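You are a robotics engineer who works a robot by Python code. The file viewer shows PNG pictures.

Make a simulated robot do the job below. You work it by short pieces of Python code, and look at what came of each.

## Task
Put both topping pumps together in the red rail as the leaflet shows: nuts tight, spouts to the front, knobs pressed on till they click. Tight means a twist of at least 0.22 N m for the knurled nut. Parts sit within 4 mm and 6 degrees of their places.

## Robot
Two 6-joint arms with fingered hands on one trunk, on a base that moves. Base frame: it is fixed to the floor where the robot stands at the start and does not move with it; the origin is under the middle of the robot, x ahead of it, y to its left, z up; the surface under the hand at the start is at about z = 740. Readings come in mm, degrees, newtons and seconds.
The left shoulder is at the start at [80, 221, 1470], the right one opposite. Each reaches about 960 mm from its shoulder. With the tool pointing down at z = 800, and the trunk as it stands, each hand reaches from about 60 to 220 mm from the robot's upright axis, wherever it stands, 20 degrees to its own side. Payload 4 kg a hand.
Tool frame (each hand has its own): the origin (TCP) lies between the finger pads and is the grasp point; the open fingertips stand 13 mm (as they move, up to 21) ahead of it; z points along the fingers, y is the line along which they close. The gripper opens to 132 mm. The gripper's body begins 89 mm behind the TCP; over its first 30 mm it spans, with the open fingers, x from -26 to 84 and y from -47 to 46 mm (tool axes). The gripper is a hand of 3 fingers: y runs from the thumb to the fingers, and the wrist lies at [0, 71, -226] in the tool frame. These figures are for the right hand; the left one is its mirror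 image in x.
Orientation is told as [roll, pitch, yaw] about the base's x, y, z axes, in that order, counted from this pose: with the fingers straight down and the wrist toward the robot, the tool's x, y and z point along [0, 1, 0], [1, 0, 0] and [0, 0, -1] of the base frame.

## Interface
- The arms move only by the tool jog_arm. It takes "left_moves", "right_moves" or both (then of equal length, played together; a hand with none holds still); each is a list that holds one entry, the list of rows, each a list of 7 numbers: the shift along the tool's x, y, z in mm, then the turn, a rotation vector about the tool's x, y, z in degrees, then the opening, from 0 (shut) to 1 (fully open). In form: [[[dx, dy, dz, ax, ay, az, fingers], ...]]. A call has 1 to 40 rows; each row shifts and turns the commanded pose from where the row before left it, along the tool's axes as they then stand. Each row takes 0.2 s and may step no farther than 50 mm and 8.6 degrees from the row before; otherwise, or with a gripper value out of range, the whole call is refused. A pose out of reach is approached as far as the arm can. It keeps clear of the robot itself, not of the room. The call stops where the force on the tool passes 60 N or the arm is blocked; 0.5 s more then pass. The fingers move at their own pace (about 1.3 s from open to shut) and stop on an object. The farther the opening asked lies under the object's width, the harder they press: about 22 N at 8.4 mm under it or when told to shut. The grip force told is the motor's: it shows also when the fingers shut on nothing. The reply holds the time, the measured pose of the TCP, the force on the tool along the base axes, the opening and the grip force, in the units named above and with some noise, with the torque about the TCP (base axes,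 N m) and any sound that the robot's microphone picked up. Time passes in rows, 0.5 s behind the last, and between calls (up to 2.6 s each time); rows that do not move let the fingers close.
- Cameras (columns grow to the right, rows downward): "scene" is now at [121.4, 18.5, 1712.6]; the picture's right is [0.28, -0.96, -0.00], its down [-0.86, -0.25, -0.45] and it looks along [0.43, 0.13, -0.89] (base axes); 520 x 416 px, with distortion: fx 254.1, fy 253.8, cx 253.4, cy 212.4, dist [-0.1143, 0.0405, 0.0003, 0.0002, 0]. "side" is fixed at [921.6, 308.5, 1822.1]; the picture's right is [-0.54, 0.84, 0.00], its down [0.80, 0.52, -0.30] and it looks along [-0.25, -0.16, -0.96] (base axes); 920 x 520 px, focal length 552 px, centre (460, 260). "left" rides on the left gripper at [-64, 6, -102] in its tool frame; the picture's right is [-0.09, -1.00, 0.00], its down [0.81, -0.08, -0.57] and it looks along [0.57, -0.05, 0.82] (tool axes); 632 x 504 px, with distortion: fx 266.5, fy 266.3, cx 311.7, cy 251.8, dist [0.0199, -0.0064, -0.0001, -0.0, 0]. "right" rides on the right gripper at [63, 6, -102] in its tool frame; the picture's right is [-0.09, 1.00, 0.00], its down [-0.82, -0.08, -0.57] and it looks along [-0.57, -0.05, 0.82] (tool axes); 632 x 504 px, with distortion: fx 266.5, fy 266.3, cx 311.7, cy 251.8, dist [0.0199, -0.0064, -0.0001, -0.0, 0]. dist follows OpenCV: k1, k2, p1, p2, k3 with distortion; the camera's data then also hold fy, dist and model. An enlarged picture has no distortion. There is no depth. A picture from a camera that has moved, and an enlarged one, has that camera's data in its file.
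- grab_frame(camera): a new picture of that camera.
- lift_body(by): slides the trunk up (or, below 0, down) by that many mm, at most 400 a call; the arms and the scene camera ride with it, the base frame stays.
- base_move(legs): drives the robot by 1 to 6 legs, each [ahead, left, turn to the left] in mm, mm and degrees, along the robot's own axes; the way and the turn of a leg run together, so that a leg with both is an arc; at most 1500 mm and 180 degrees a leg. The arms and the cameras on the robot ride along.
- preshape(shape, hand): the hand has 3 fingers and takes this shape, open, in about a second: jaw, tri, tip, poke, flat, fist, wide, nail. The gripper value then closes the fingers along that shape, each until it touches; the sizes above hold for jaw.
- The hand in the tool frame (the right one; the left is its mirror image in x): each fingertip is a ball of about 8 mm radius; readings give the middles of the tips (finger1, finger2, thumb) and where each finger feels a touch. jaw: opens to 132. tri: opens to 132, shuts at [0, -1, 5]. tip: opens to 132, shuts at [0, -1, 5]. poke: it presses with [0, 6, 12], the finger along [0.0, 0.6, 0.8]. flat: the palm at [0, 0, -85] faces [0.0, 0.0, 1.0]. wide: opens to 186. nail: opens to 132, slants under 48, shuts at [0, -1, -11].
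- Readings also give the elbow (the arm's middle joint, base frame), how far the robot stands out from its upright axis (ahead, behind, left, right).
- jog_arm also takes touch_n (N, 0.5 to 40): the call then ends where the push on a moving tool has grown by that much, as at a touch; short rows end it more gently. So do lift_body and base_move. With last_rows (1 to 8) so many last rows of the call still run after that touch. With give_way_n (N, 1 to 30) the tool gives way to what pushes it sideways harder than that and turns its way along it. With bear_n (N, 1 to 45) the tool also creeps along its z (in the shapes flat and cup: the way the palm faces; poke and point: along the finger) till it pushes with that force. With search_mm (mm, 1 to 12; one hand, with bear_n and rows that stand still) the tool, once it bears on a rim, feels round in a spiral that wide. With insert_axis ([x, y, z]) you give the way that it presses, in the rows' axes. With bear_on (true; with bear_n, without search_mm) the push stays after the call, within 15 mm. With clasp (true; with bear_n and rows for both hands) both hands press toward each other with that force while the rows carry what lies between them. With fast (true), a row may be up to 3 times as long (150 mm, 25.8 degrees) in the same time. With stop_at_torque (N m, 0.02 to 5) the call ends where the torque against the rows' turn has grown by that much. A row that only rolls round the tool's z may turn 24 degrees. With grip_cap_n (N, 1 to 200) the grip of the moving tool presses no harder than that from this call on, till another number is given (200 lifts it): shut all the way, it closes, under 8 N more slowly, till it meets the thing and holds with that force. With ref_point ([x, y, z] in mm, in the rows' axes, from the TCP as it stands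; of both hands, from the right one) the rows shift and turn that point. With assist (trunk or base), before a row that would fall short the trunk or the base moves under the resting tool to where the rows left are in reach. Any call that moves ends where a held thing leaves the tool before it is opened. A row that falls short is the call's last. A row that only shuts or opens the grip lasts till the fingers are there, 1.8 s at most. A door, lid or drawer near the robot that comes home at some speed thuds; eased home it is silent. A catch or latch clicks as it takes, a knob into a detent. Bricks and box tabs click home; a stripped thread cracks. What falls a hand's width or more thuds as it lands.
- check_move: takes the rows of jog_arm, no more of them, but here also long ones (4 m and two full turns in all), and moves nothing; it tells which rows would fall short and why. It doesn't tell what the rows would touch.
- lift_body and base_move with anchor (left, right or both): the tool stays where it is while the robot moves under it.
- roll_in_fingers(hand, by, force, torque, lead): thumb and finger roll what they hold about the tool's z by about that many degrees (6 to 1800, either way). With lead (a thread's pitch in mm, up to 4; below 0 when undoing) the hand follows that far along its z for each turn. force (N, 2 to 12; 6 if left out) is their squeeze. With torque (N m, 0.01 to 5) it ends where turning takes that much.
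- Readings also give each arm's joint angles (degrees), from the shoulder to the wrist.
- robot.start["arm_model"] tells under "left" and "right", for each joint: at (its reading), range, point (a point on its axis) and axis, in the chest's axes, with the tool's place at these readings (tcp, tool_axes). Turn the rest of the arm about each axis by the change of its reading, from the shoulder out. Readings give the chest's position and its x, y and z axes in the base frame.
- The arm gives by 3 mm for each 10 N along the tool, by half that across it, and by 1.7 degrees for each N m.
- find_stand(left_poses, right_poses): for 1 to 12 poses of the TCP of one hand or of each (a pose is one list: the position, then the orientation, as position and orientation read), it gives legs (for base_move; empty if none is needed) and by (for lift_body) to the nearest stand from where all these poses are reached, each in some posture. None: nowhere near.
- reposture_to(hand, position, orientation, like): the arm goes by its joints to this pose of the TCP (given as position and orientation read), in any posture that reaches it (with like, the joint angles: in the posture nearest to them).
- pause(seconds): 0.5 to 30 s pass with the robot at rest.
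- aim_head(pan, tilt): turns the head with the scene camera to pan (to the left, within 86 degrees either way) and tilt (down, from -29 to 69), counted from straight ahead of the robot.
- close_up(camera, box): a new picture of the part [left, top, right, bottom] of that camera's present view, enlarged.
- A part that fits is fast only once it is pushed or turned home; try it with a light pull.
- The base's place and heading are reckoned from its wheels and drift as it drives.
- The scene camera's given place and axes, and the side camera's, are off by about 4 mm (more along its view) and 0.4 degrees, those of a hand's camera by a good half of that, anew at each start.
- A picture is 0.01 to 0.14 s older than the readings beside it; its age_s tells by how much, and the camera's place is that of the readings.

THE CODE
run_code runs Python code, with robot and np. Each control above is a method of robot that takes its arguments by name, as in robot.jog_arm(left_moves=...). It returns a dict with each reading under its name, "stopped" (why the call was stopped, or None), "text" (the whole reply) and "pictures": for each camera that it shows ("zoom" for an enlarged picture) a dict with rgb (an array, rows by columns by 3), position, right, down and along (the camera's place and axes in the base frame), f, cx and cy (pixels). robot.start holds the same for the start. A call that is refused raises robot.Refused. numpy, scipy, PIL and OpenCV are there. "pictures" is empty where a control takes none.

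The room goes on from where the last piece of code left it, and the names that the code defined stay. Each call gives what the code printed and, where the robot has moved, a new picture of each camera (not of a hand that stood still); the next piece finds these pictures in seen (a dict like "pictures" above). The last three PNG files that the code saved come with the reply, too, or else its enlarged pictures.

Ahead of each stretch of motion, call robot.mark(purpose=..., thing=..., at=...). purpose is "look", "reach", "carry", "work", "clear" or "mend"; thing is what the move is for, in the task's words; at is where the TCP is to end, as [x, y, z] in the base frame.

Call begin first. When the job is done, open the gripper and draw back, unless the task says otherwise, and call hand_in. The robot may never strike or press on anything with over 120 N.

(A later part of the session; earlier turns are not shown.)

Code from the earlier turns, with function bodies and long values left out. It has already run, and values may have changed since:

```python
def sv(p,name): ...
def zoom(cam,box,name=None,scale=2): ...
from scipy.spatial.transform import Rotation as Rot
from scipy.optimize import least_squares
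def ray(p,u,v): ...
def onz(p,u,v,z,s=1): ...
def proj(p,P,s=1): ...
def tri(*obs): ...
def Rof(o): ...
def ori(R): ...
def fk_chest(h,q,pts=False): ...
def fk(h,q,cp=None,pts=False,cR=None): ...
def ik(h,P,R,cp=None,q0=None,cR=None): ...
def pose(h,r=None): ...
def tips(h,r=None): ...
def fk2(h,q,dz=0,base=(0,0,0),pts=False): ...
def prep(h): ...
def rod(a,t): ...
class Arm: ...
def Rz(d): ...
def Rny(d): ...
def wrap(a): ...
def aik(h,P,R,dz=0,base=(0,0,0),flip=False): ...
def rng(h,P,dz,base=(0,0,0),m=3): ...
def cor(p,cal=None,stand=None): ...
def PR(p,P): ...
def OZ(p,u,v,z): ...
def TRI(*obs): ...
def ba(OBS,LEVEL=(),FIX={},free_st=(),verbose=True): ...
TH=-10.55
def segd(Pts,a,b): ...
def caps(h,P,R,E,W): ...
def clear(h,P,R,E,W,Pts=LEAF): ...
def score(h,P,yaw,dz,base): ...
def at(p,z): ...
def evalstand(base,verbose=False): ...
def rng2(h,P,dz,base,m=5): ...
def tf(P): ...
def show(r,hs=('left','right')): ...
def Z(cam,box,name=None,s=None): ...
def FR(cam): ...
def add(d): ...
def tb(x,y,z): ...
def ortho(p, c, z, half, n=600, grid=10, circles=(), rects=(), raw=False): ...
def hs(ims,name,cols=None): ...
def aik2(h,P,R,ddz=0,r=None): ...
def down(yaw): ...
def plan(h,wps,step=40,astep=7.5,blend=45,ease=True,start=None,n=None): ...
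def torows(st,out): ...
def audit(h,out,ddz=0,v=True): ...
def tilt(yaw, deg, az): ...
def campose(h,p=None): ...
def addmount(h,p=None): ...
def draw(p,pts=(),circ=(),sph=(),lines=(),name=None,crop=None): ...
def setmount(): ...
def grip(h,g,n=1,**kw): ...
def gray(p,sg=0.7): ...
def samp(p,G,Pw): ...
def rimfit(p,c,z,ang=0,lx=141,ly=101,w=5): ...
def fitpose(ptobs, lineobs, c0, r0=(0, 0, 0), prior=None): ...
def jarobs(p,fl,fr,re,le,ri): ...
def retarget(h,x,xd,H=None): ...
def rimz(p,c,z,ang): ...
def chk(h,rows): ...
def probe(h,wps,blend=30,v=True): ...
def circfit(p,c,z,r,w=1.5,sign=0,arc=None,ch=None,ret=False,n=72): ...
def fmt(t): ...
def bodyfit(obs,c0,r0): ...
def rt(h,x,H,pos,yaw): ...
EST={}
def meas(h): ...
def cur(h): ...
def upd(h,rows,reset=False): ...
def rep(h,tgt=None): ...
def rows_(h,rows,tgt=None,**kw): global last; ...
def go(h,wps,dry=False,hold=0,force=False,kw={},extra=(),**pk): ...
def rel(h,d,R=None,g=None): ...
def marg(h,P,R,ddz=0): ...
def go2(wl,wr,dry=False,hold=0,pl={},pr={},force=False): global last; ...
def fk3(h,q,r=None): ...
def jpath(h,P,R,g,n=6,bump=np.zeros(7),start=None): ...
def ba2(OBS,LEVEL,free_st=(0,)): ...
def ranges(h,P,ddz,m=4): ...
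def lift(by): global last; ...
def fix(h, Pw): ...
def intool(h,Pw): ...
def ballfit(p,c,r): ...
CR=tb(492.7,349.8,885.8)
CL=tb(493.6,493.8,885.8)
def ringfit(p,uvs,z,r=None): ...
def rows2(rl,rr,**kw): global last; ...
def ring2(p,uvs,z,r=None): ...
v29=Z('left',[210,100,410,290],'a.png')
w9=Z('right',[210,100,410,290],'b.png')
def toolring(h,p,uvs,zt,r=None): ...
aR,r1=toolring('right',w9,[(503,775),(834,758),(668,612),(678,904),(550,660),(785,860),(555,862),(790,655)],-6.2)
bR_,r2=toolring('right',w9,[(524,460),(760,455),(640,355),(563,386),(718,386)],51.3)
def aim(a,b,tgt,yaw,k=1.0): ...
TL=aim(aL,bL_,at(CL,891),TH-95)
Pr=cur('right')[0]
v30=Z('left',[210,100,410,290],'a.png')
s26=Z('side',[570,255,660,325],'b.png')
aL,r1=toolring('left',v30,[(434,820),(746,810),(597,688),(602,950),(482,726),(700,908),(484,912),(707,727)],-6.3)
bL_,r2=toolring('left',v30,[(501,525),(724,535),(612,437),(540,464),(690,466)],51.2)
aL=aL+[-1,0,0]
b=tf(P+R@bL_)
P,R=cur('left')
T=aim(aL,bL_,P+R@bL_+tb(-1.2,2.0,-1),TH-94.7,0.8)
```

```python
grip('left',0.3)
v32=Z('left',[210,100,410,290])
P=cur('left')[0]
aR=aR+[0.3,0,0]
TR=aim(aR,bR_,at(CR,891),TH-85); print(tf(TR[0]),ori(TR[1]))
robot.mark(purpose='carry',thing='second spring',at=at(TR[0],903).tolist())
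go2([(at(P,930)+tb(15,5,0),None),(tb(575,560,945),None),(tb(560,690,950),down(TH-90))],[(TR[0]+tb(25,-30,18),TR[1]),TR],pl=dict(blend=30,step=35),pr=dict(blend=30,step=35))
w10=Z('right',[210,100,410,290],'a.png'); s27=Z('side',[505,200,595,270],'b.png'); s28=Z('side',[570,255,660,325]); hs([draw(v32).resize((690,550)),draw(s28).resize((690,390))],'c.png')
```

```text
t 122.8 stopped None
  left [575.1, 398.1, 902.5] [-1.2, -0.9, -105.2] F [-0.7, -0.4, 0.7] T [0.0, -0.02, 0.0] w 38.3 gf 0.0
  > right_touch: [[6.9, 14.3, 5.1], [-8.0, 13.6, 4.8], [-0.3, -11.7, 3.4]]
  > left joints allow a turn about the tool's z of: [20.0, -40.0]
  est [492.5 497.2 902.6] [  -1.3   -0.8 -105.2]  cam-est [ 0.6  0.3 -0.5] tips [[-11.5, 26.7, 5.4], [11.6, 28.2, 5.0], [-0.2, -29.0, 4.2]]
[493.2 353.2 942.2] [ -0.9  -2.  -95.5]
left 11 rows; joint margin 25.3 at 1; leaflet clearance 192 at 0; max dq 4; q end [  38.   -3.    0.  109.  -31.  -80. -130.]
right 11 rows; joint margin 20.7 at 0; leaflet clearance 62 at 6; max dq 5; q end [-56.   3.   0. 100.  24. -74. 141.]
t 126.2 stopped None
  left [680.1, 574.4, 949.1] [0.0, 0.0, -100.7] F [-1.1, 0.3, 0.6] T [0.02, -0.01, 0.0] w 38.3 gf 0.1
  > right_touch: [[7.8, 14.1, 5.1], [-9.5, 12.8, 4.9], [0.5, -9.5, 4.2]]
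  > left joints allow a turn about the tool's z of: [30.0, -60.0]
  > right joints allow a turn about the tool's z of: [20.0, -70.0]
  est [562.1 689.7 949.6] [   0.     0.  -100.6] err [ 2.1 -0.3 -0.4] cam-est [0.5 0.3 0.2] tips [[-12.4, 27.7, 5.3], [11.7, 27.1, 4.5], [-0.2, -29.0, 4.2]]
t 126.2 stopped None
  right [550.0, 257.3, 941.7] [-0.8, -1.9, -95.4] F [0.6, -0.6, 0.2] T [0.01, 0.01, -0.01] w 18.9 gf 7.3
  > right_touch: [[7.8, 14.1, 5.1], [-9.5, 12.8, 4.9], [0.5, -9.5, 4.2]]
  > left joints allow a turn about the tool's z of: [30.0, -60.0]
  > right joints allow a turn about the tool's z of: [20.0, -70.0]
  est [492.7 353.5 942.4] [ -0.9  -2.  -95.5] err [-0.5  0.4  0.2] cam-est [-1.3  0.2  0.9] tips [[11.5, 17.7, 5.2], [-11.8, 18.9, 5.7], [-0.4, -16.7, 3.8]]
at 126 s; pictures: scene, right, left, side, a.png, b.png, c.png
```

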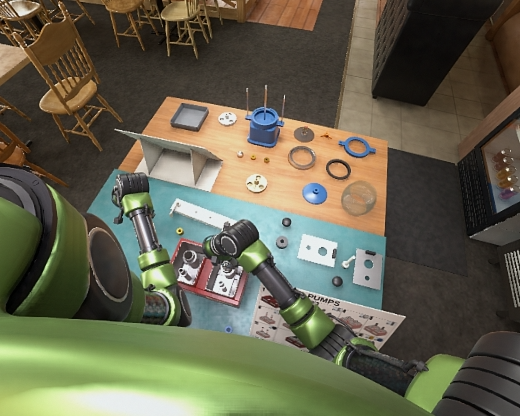

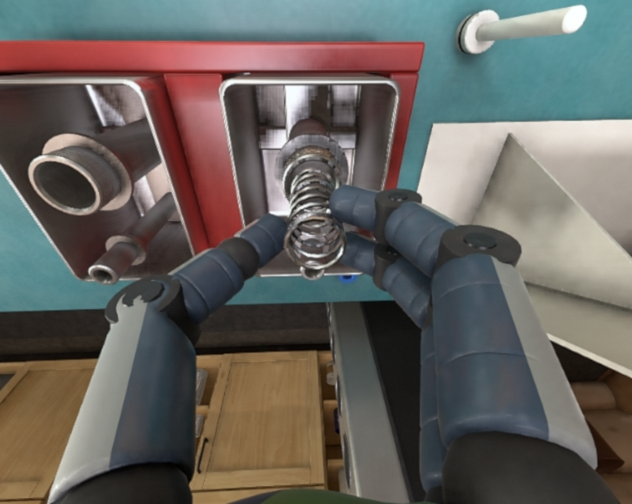

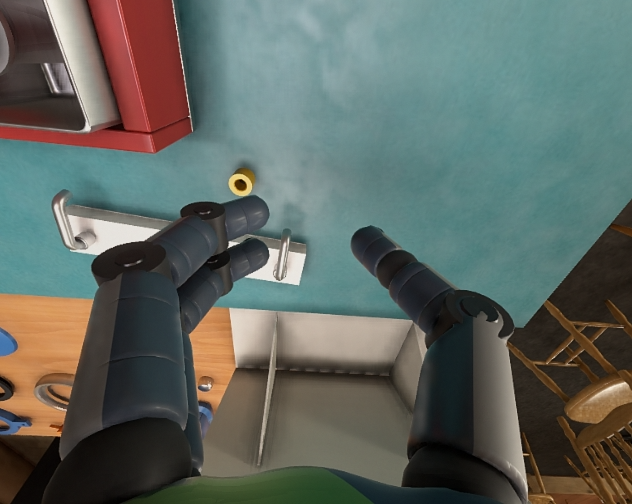

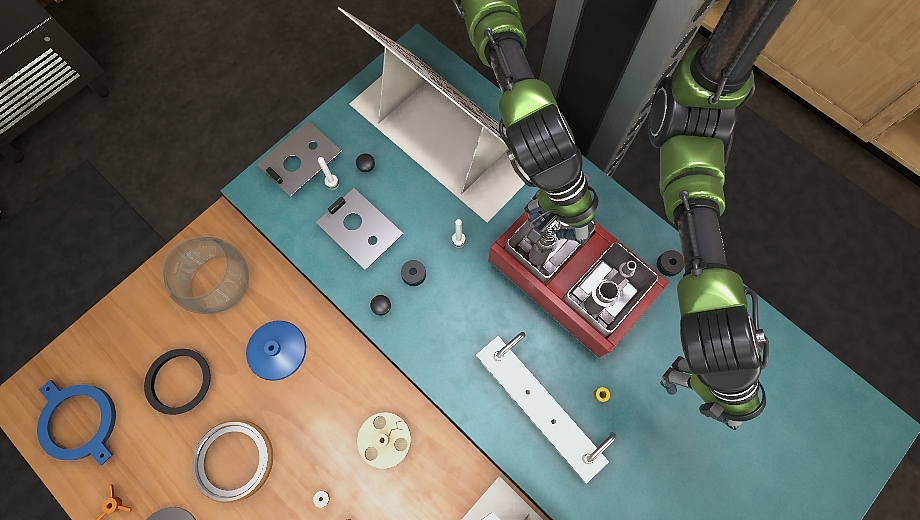

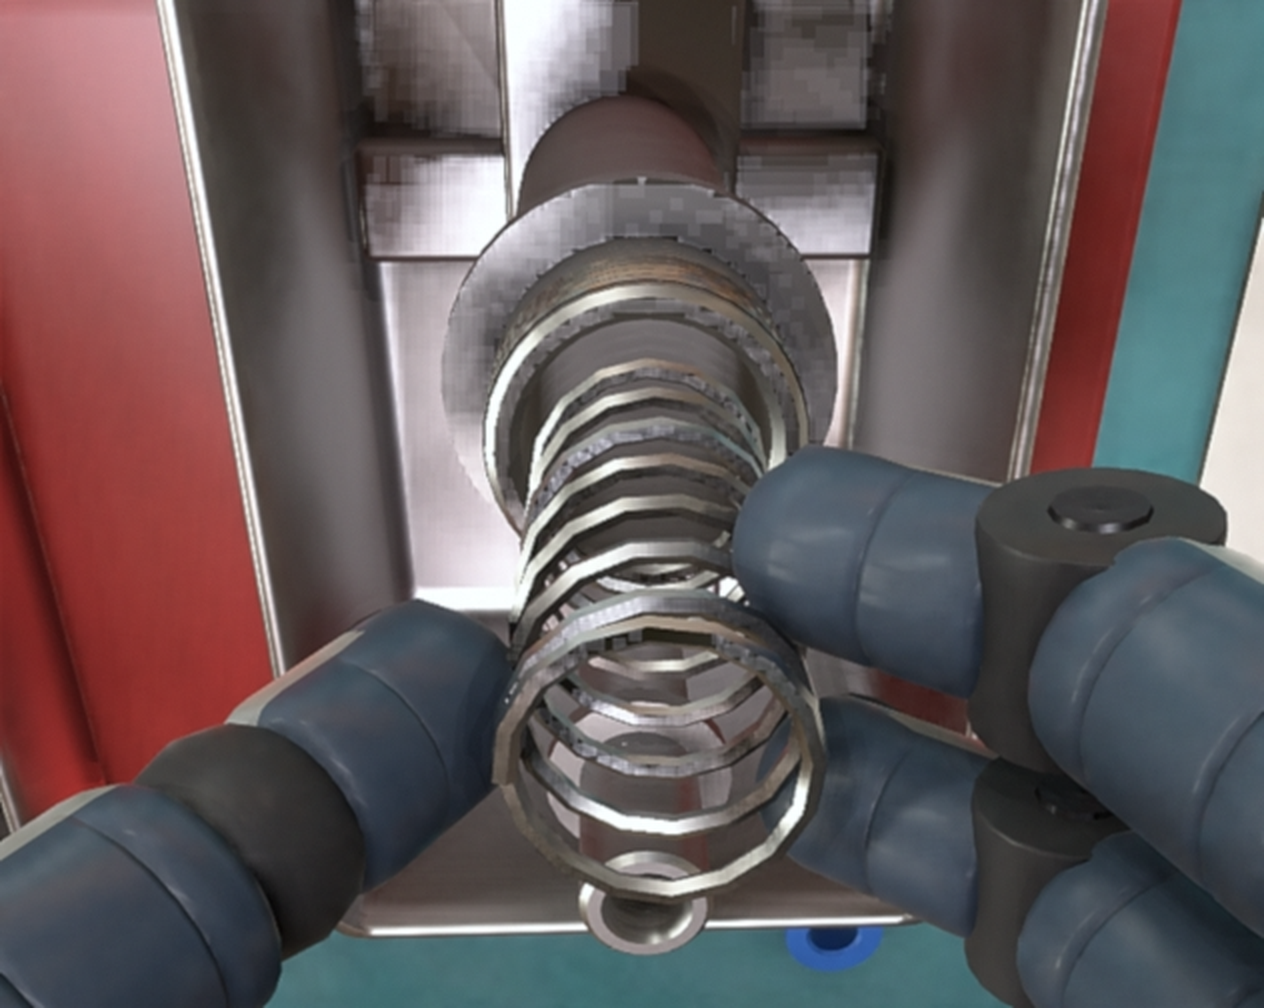

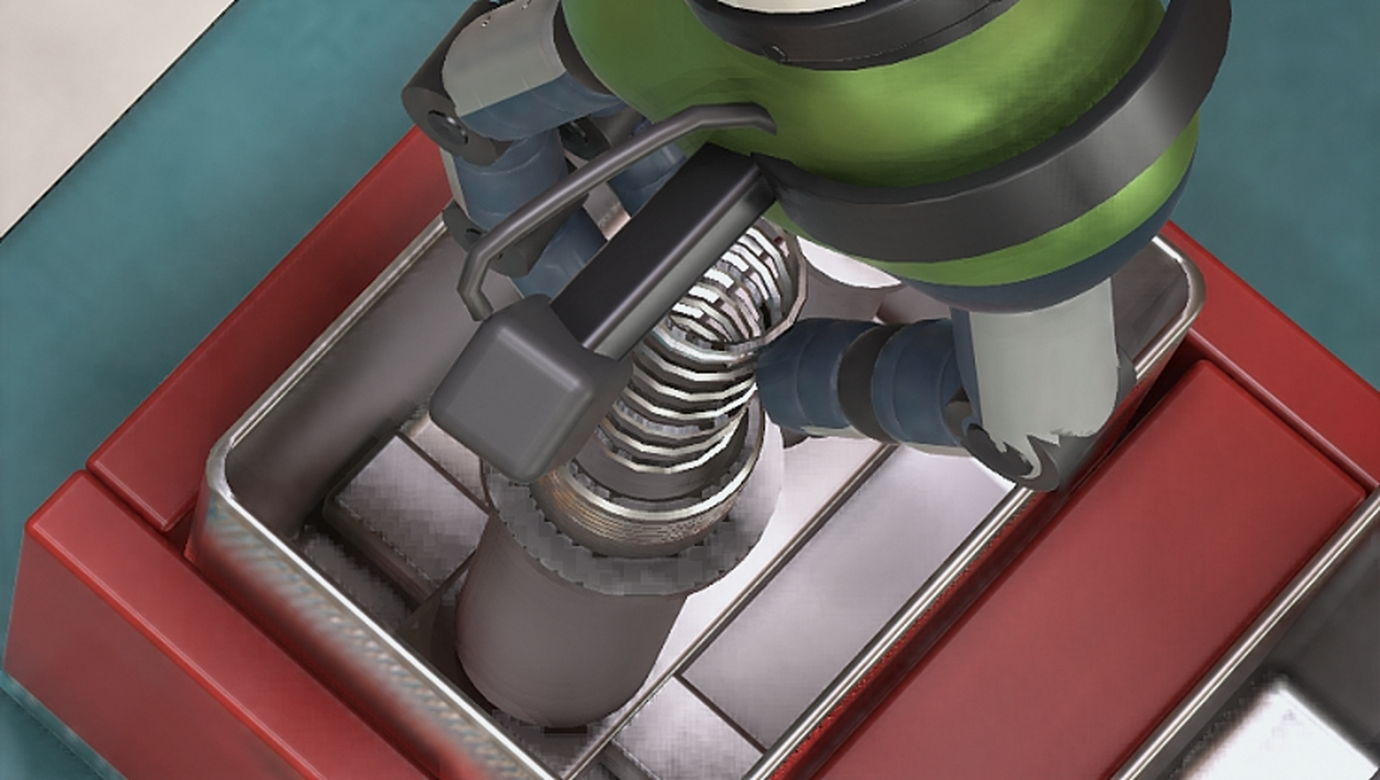

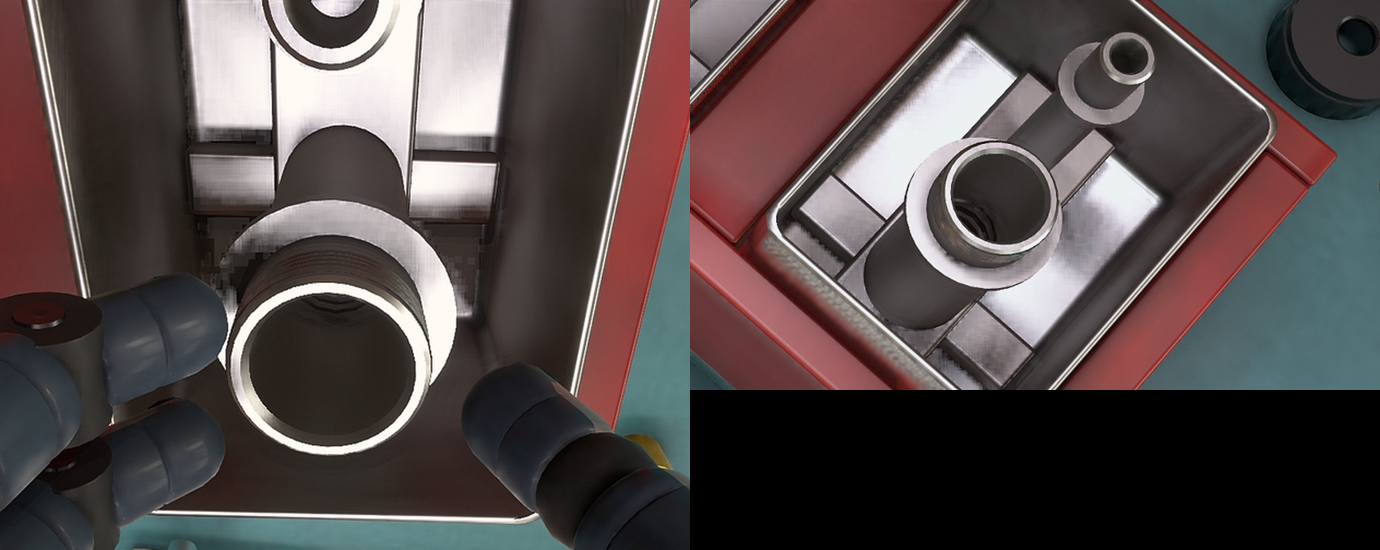

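```python
import inspect
print(cur('right'))
print(tf(cur('right')[0]))
```

```text
(array([549.1, 257.4, 942.4]), array([[ 1. , -0.1, -0. ],
       [-0.1, -1. , -0. ],
       [-0. ,  0. , -1. ]]))
[492.7 353.5 942.4]
at 126 s; pictures: none, as the robot has not moved
```

```python
top=[(496,775),(828,755),(660,608),(672,902),(543,658),(780,857),(548,860),(783,652)]
bot=[(530,462),(766,460),(648,359),(570,390),(724,390)]
a_,ra=toolring('right',w10,top,-6.2); b_,rb=toolring('right',w10,bot,51.3)
print(a_,ra,b_,rb)
P_,R_=campose('right',w10)
print('top',tf(P_+R_@a_),'foot',tf(P_+R_@b_))
print(circfit(w10,tf(CR),885.8,15.6,1.5,0,arc=(0,360)))
print(circfit(w10,tf(CR),885.8,18,1.5,0,arc=(0,360)))
draw(w10,circ=[(P_+R_@a_,ra,R_),(P_+R_@b_,rb,R_),(at(CR,885.8),15.6),(at(CR,885.8),18)],name='d1.png')
hs([ortho(w10,tf(CR),885.8,30,circles=[(*tf(CR)[:2],15.6),(*tf(CR)[:2],18)])],'d2.png')
s28=Z('side',[int(v) for v in (np.r_[proj(cor(FR('side')),np.array([at(CR,900)]))[0]-[45,45],proj(cor(FR('side')),np.array([at(CR,900)]))[0]+[45,45]])],'s28.png')
```

```text
[-0.9  3.1 -6.2] 13.38 [-0.5  2.2 51.3] 13.21
top [490.9 350.9 949.7] foot [490.5 349.6 892.2]
(array([492.8, 350.6]), np.float64(15.560010398495367), 34)
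(array([492.1, 349.4]), np.float64(17.95997156529594), 40)
at 126 s; pictures: d1.png, d2.png, s28.png
```

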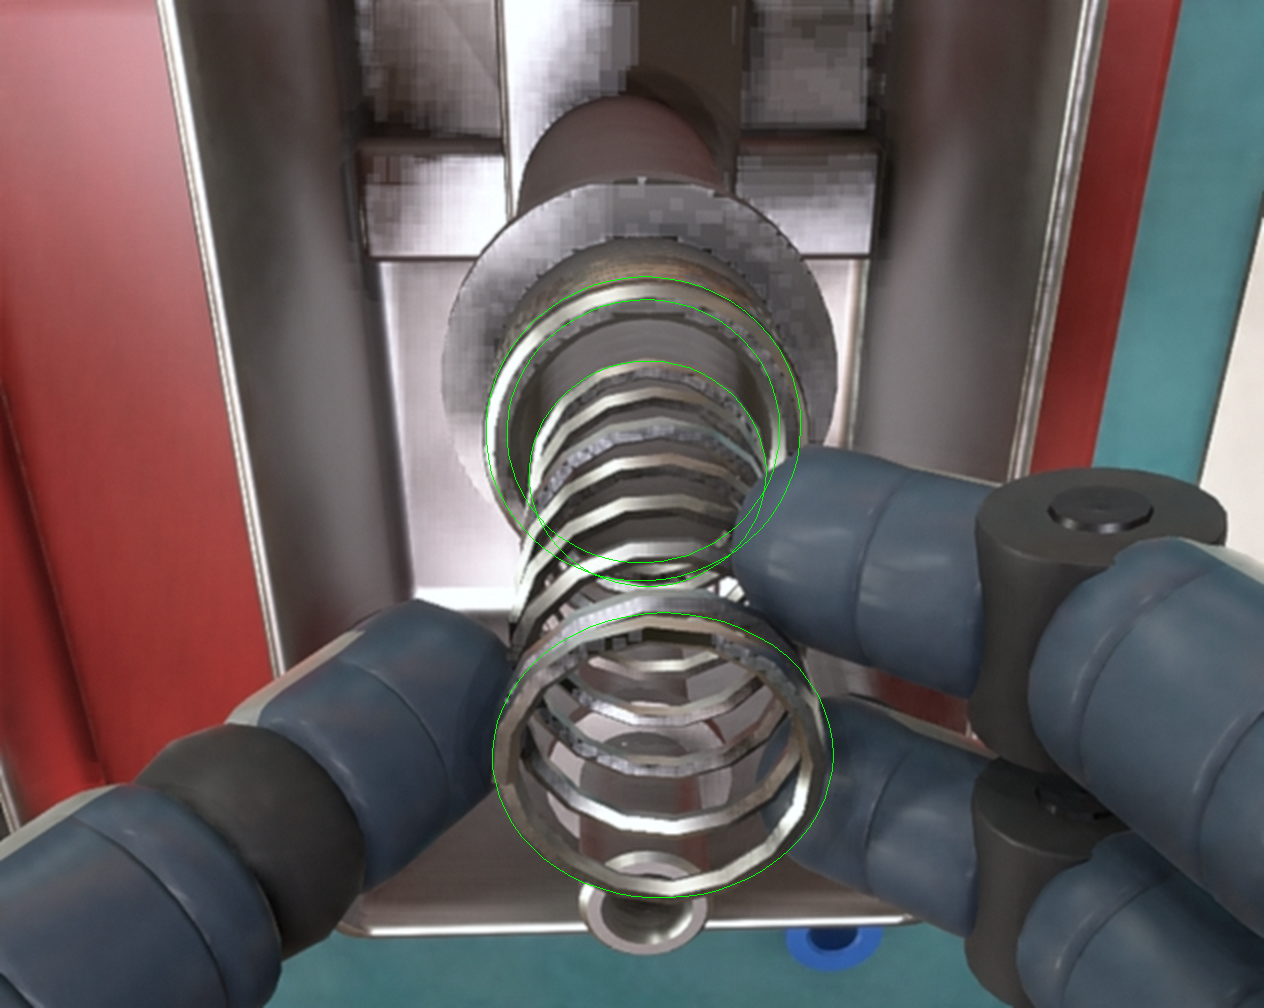

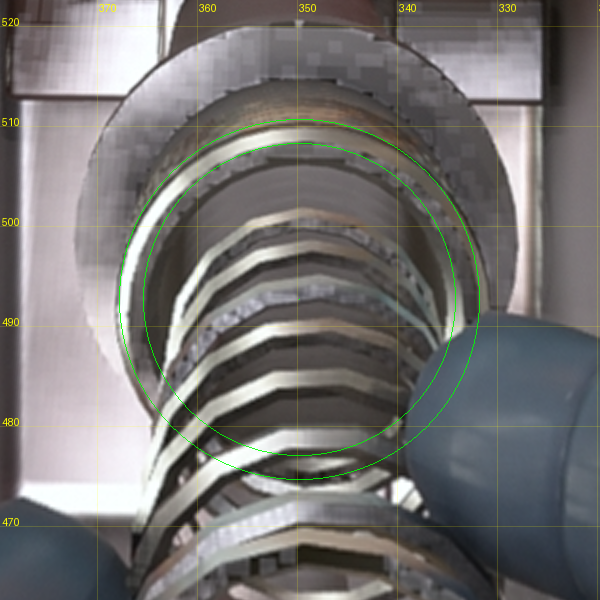

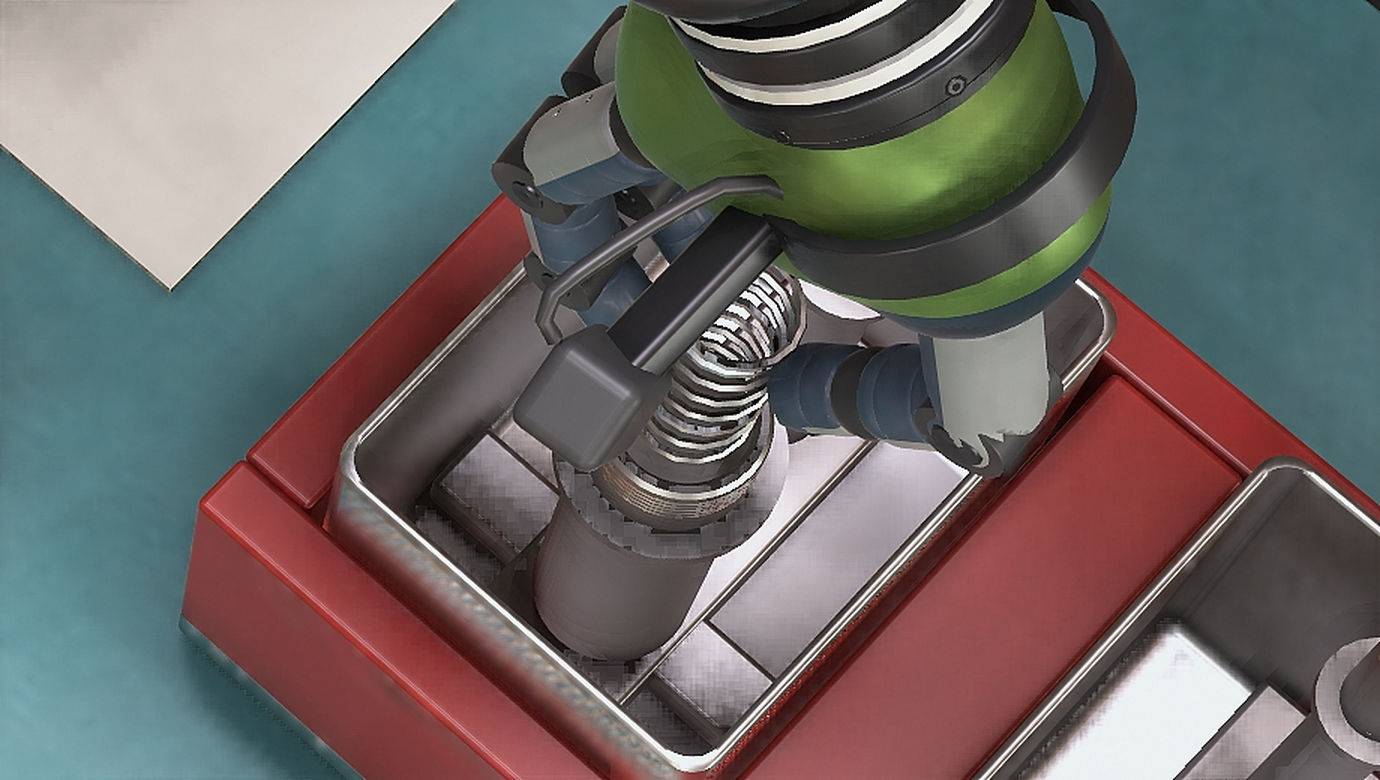

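```python
tgt=tb(492.3,349.8,890.5)
T=aim(a_,b_,tgt,TH-85,0.8)
T=(fix('right',T[0]),T[1])
print(tf(T[0]),ori(T[1]),tf(cur('right')[0]))
robot.mark(purpose='carry',thing='spring',at=[float(v) for v in at(T[0],903)])
r=go('right',[T,(at(T[0],903),T[1])],step=9,blend=.5,kw=dict(touch_n=2))
```

```text
[494.1 352.5 940.9] [ -0.3  -0.7 -95.5] [492.7 353.5 942.4]
right 7 rows; joint margin 32.0 at 0; leaflet clearance 79 at 6; max dq 2; q end [-56.   2.   0.  95.  26. -67. 137.]
t 128.3 stopped None
  right [552.0, 255.4, 901.7] [-0.6, -1.1, -95.5] F [0.2, -0.1, 0.3] T [0.02, 0.0, 0.0] w 19.1 gf 7.0
  > right_touch: [[7.2, 14.4, 4.8], [-9.0, 12.9, 5.4], [-0.4, -9.2, 3.8]]
  > right joints allow a turn about the tool's z of: [20.0, -80.0]
  est [494.5 352.6 902.7] [ -0.4  -0.8 -95.5] err [ 0.4  0.1 -0.3] cam-est [ 0.4  1.1 -0.4] tips [[11.5, 17.7, 5.2], [-11.8, 18.9, 5.7], [-0.4, -16.7, 3.8]]
at 128 s; pictures: scene, right, side
```

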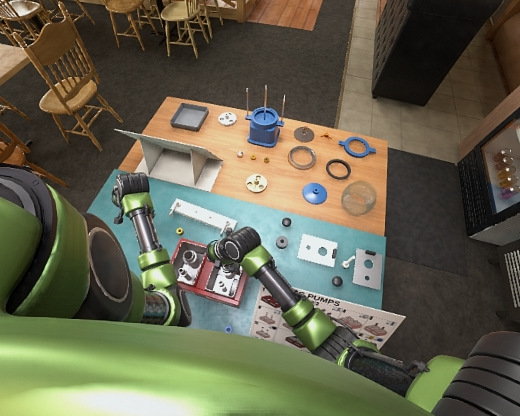

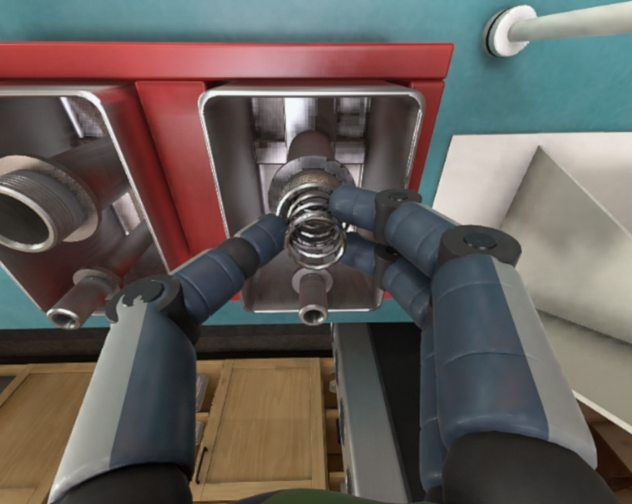

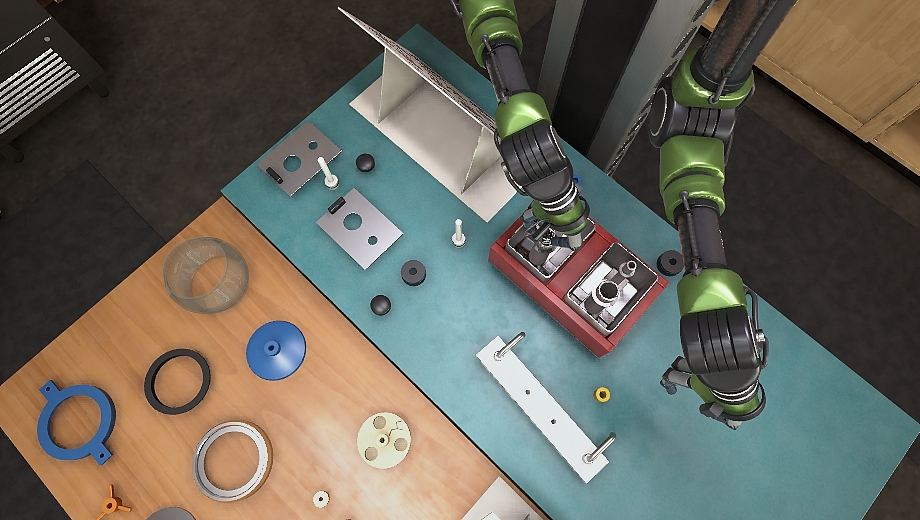

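```python
P0,R0=cur('right')
Rp=down(TH-85)
Hp=tb(571,206,878)-Rp@np.array([0,-1,0])
wp=[(at(P0,935),Rp,.3),(at(Hp,925),Rp,.33),(Hp,Rp,.33)]
print(go('right',wp,dry=True))
robot.mark(purpose='clear',thing='spring',at=[float(v) for v in at(P0,935)])
r=grip('right',.3)
print(r['text'][-300:] if r else '')
robot.mark(purpose='reach',thing='piston',at=[float(v) for v in Hp])
r=go('right',wp)
w11=Z('right',[210,100,410,290],'w11.png')
```

```text
right 20 rows; joint margin -5.9 at 4; leaflet clearance 45 at 14; max dq 351; q end [ -48.   -7.    0.  101.  -31.  -68. -126.]
  check: right hand would fall short: row 5, 6, 7, 8, 9, 10, 11, 12, 13, 14 (row 5: joint 6 at its end (1 is at the shoulder); short by 2.0 mm and 4.0 degrees; another posture of the arm reaches the last pose; with assist the robot looks for a place from which the rows are in reach)
False
t 129.4 stopped None
  right [551.9, 255.4, 901.7] [-0.6, -1.1, -95.5] F [-0.2, -0.1, 0.5] T [0.04, 0.01, -0.02] w 38.3 gf 0.2
  > right joints allow a turn about the tool's z of: [20.0, -80.0]
  est [494.8 352.7 902.5] [ -0.2  -0.  -13.8]  cam-est [ 0.   0.8 -0.3] tips [[12.3, 27.4, 4.9], [-12.2, 26.8, 5.5], [0.6, -29.1, 4.0]]
20.0, -80.0]
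trunk travel left (down, up): [-751.0, 89.0]
robot x, y, heading: [224.5, 135.5, -10.5]
stands out: [418.0, 290.0, 581.0, 319.0]
chest position: [230.6, 138.4, 1500.2]
chest axes: [[0.9832, -0.1823, -0.0013], [0.1823, 0.9832, -0.0011], [0.0015, 0.0009, 1.0]]
head pan, tilt: [16.1, 62.5]
right 18 rows; joint margin -5.6 at 2; leaflet clearance 45 at 12; max dq 350; q end [ -48.   -7.    0.  101.  -31.  -68. -126.]
  check: right hand would fall short: row 5, 6, 7, 8, 9, 10, 11, 12 (row 5: joint 6 at its end (1 is at the shoulder); short by 2.0 mm and 4.0 degrees; another posture of the arm reaches the last pose; with assist the robot looks for a place from which the rows are in reach)
Traceback (most recent call last):
  File "code94", line 10, in <module>
    r=go('right',wp)
  File "code60", line 27, in go
    assert force or (c>0 and ok),'audit'
           ^^^^^^^^^^^^^^^^^^^^^
AssertionError: audit
at 129 s; pictures: scene, right, side
```

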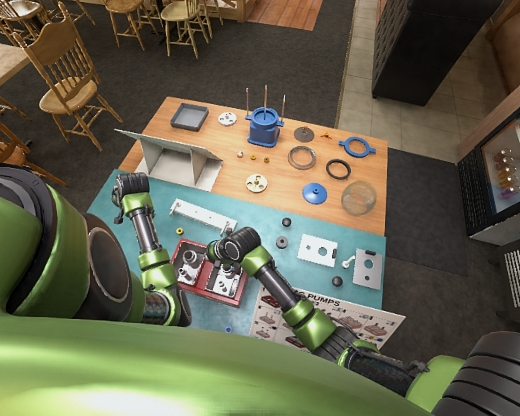

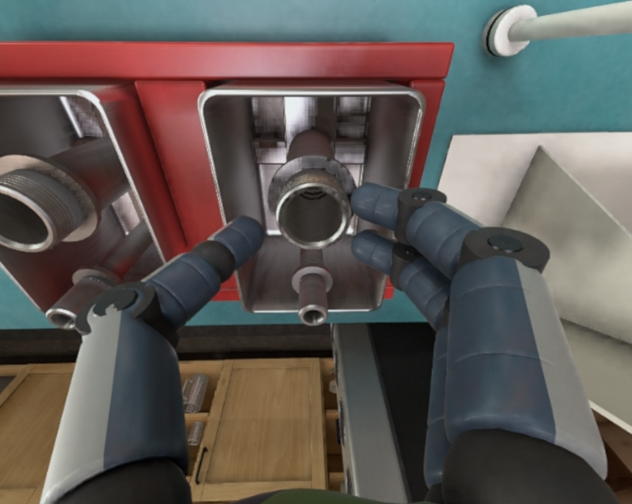

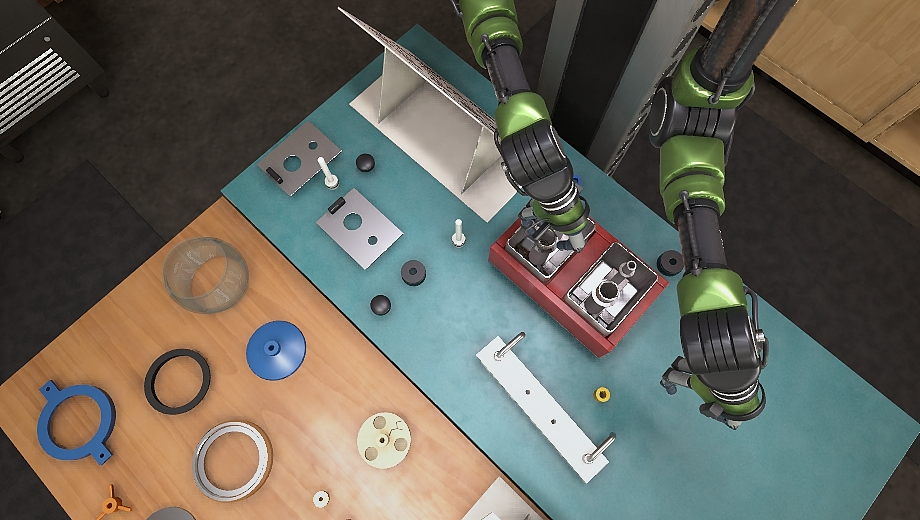

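```python
import types
used=set()
def names(co):
    s=set(co.co_names)
    for c_ in co.co_consts:
        if isinstance(c_,types.CodeType): s|=names(c_)
    return s
G_=globals()
for k_,v_ in list(G_.items()):
    if isinstance(v_,types.FunctionType) and v_.__globals__ is G_:
        used|={n_ for n_ in names(v_.__code__) if n_ in G_}
print(sorted(used))
print([k_ for k_,v_ in G_.items() if isinstance(v_,types.FunctionType) and v_.__globals__ is G_ and ({'P0','R0'}&names(v_.__code__))])
```

```text
['AM', 'A_', 'BM', 'CAL', 'CH_P', 'CH_R', 'CUR', 'DZ', 'EST', 'FR', 'FRONT', 'GRIP', 'IDX', 'Image', 'ImageDraw', 'LEFT', 'MOUNT', 'MS', 'OBS', 'OZ', 'PR', 'R0', 'REAR', 'RIGHT', 'Rny', 'Rof', 'Rot', 'Rz', 'STAND', 'Slerp', 'T', 'TB', 'TH', 'TILT', 'TIPOBS', 'TRI', 'YS', 'addmount', 'aik', 'aik2', 'audit', 'campose', 'caps', 'chk', 'clear', 'cor', 'cur', 'cv2', 'down', 'ex', 'ey', 'ez', 'fa', 'fb', 'fitpose', 'fk', 'fk3', 'fk_chest', 'fz', 'gaussian_filter', 'gray', 'last', 'least_squares', 'lru_cache', 'map_coordinates', 'marg', 'meas', 'names', 'np', 'onz', 'ops', 'ori', 'plan', 'pose', 'proj', 'ray', 'rep', 'retarget', 'rimfit', 'ringfit', 'robot', 'rows_', 'samp', 'score', 'segd', 'show', 'tb', 'tf', 'torows', 'tri', 'types', 'upd', 'wrap', 'x', 'zoom']
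['Rof', 'ori']
at 129 s; pictures: none, as the robot has not moved
```

```python
R0=np.array([[0,1,0],[1,0,0],[0,0,-1.]])
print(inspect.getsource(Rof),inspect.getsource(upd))
EST['right']=meas('right')
Pa,Ra=cur('right'); print(tf(Pa),ori(Ra))
Rp=down(TH-85)
Hp=tb(571,206,878)-Rp@np.array([0,-1,0])
wp=[(at(Pa,935),Rp,.3),(at(Hp,925),Rp,.33),(Hp,Rp,.33)]
if go('right',wp,dry=True):
    robot.mark(purpose='reach',thing='piston',at=[float(v) for v in Hp])
    r=go('right',wp)
    w11=Z('right',[210,100,410,290],'w11.png')
```

```text
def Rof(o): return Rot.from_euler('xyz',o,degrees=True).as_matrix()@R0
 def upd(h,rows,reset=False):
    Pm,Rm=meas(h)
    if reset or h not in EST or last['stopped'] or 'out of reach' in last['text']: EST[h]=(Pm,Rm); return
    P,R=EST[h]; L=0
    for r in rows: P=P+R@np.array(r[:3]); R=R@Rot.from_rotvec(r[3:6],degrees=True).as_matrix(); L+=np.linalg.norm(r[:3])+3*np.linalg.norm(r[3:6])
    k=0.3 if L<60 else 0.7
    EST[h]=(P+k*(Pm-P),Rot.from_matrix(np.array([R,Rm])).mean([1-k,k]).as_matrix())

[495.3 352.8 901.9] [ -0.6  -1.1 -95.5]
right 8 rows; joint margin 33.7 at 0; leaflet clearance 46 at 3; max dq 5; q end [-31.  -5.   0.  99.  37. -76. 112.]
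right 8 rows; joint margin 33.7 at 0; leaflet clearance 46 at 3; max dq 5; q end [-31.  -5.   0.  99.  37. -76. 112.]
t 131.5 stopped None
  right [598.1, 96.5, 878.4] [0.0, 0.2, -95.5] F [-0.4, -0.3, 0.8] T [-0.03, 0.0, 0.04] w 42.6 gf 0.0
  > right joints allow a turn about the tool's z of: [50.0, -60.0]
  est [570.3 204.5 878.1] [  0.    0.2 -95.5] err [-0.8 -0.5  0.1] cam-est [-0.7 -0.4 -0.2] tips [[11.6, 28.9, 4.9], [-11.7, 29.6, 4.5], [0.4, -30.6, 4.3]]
at 132 s; pictures: scene, right, side, w11.png
```

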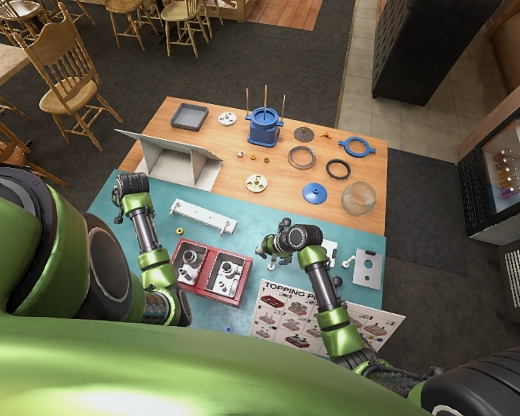

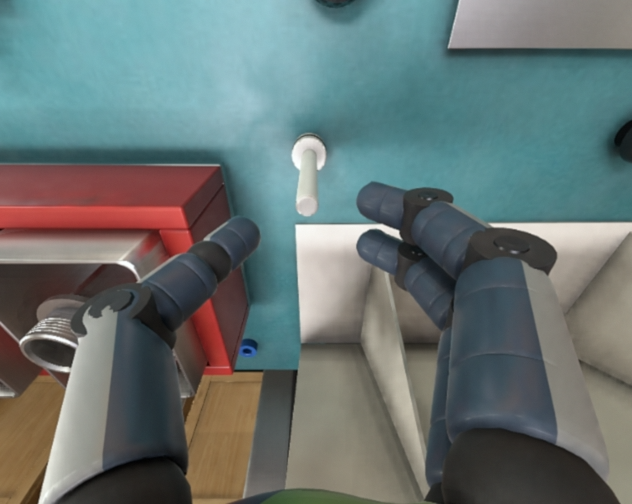

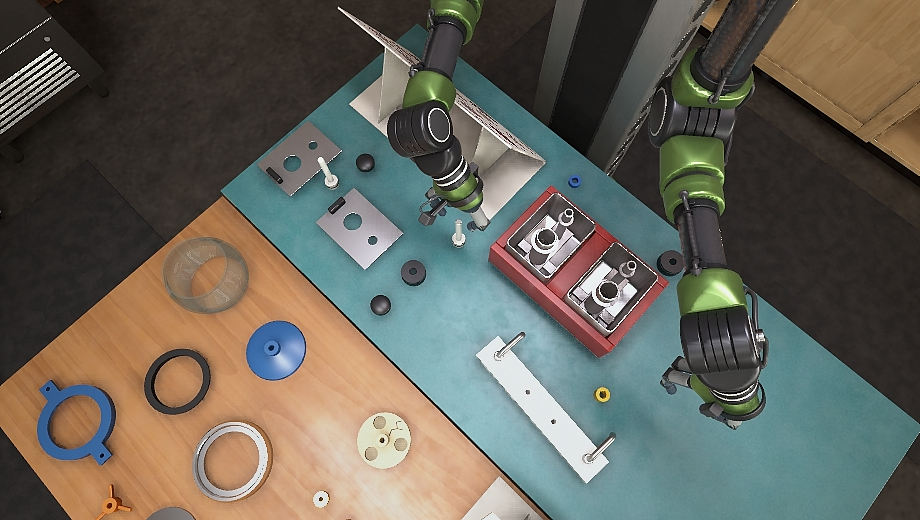

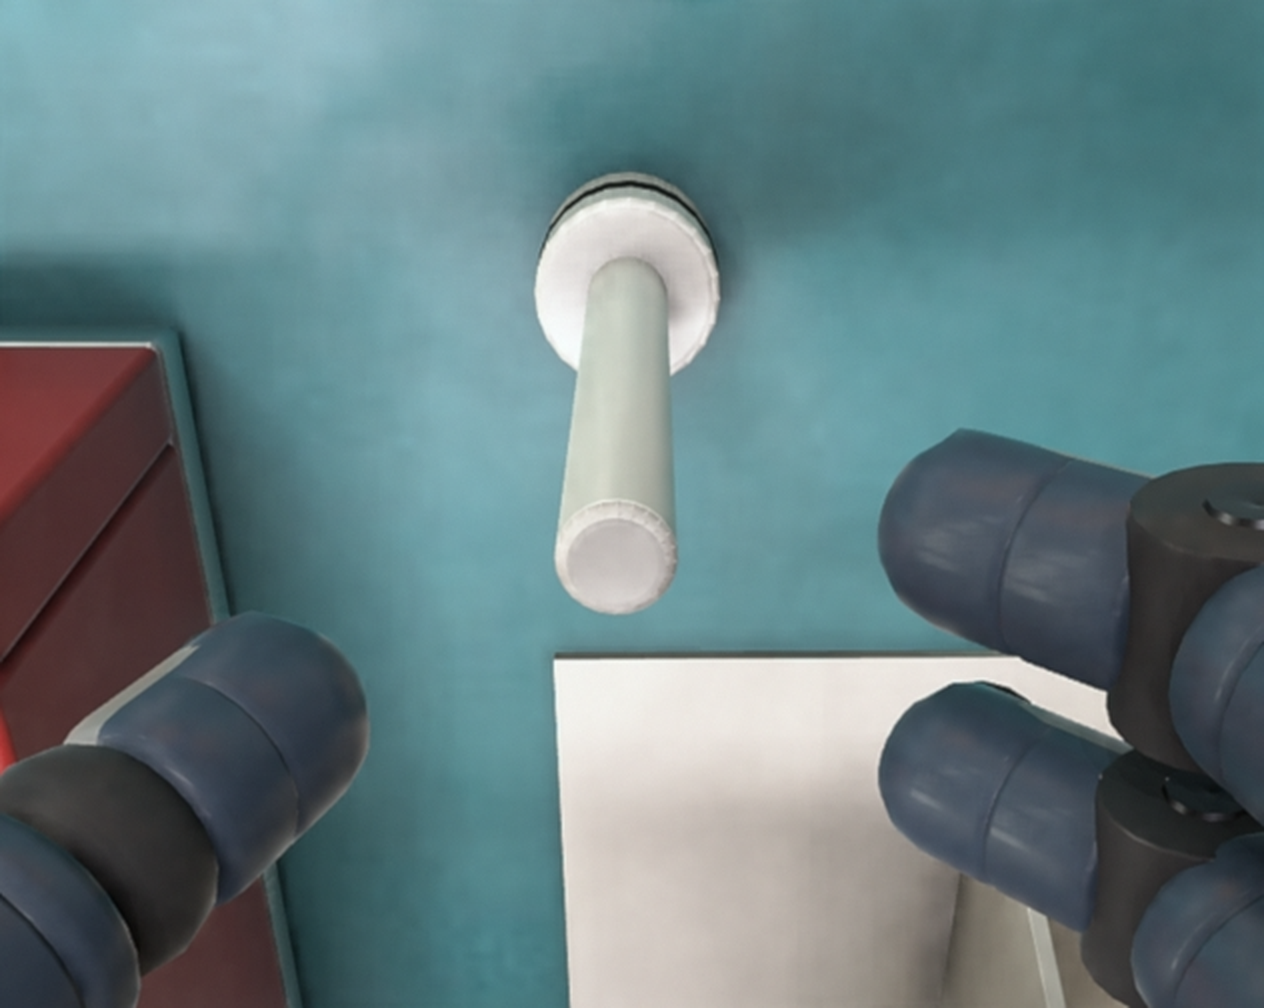

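```python
def SZ(P,half=45,name='s.png',cam='side'):
    uv=proj(cor(FR(cam)),np.array([P]))[0]; b=np.r_[uv-half,uv+half]
    return Z(cam,[int(v) for v in b],name)
s29=SZ(tb(571,206,800),40,'s29.png')
rod=[(556,558),(678,556),(617,500),(617,614),(574,516),(660,515),(574,598),(660,597)]
disc=[(535,288),(719,290),(628,196),(561,224),(695,225),(562,356),(692,358)]
for z_ in (846,849,852,855): print(z_,ringfit(w11,rod,z_))
for z_ in (752,754,756,758): print(z_,ringfit(w11,disc,z_))
```

```text
846 [568.8 205.2   6.2]
849 [570.2 205.2   6.1]
852 [571.6 205.1   5.9]
855 [573.  205.    5.8]
752 [569.3 205.3  14.2]
754 [569.9 205.3  14.1]
756 [570.4 205.3  14. ]
758 [571.  205.2  13.9]
at 132 s; pictures: s29.png
```

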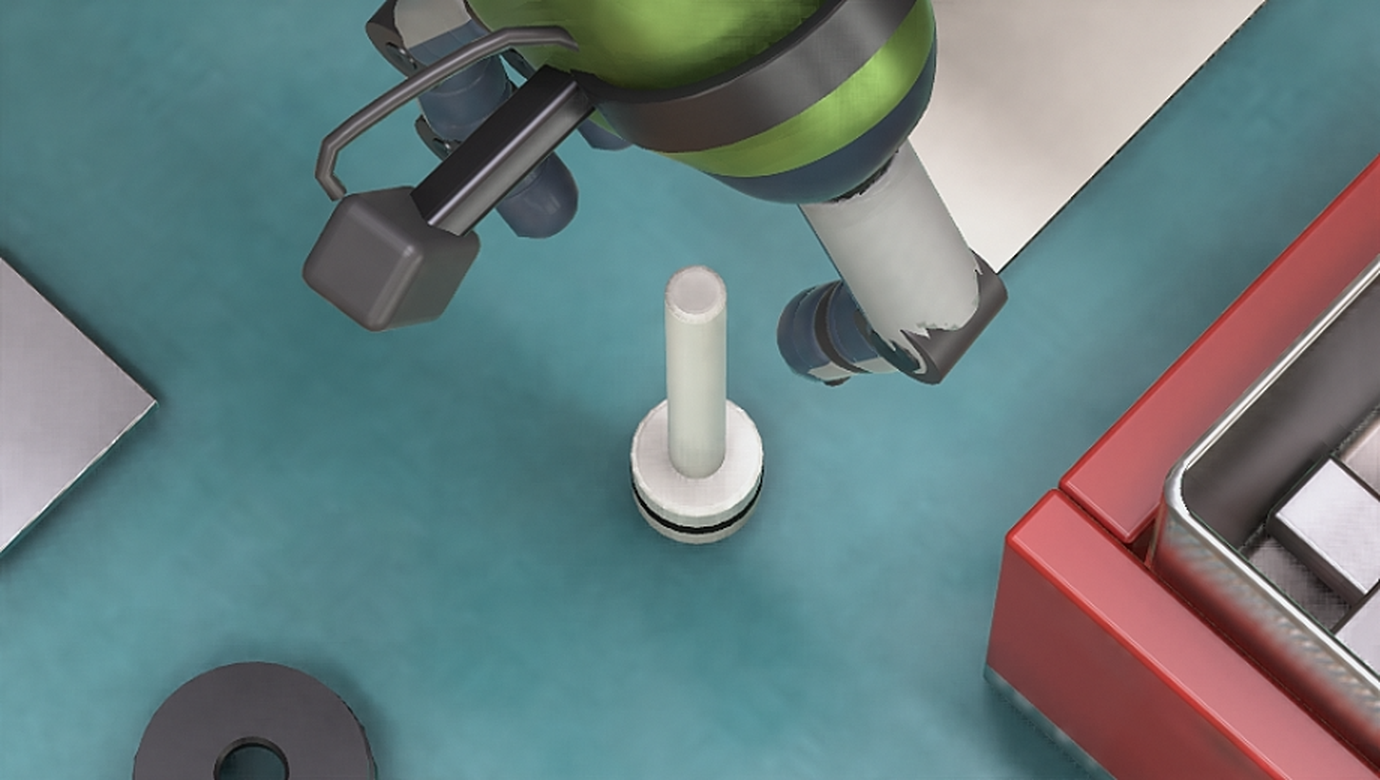

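```python
for nm,u1,u2 in (('rodtop',(618,560),(696,291)),('disc',(627,290),(697,456))):
    q_=TRI((w11,*u1),(s29,*u2)); print(nm,q_ if not isinstance(q_,tuple) else (tf(q_[0]),q_[1:]))
    if not isinstance(q_,tuple): print(tf(q_))
A_p=np.array([571,205.2])
draw(w11,circ=[(tb(571,205.2,742),13.2),(tb(571,205.2,759),14),(tb(571,205.2,850.8),6)],name='d1.png',crop=(400,100,900,700))
draw(s29,circ=[(tb(571,205.2,742),13.2),(tb(571,205.2,759),14),(tb(571,205.2,850.8),6)],name='d2.png',crop=(500,200,900,600))
```

```text
rodtop (array([570.5, 204.8, 850.8]), ([0.4, 0.4],))
disc (array([571.4, 205.2, 759.3]), ([0.4, 0.4],))
at 132 s; pictures: d1.png, d2.png
```

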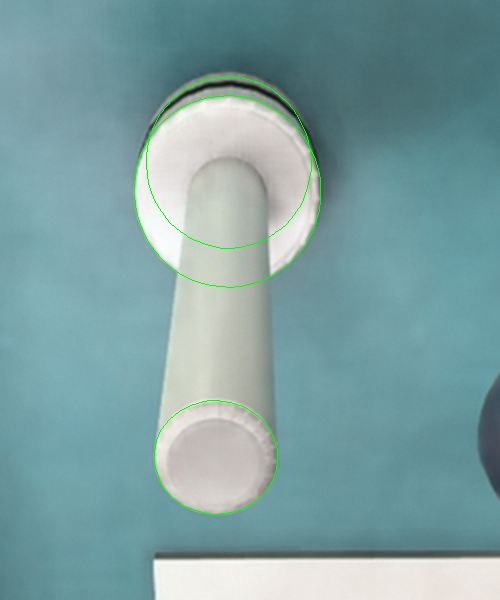

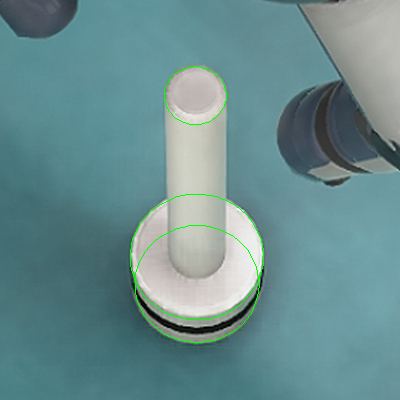

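```python
Pg=fix('right',tb(571.0,205.2,838))-Rp@np.array([0,3.2,0])
robot.mark(purpose='reach',thing='piston',at=[float(v) for v in Pg])
r=go('right',[(at(Pg,860),Rp,.28),(Pg,Rp,.2)],step=15)
w12=Z('right',[210,130,410,320],'w12.png')
```

```text
right 5 rows; joint margin 39.8 at 0; leaflet clearance 38 at 4; max dq 2; q end [-31.  -4.   0.  91.  38. -70. 109.]
t 133.1 stopped None
  right [599.6, 100.3, 839.1] [0.1, 0.1, -95.5] F [-0.3, -0.1, -0.4] T [-0.03, 0.02, -0.01] w 26.3 gf 0.0
  > right joints allow a turn about the tool's z of: [50.0, -80.0]
  est [571.3 208.8 838.4] [  0.    0.  -95.5] err [-0.1  0.   0.2] cam-est [-0.3  0.5  0.2] tips [[12.0, 21.0, 4.7], [-11.6, 21.3, 4.4], [0.1, -22.0, 4.0]]
at 133 s; pictures: scene, right, side, w12.png
```

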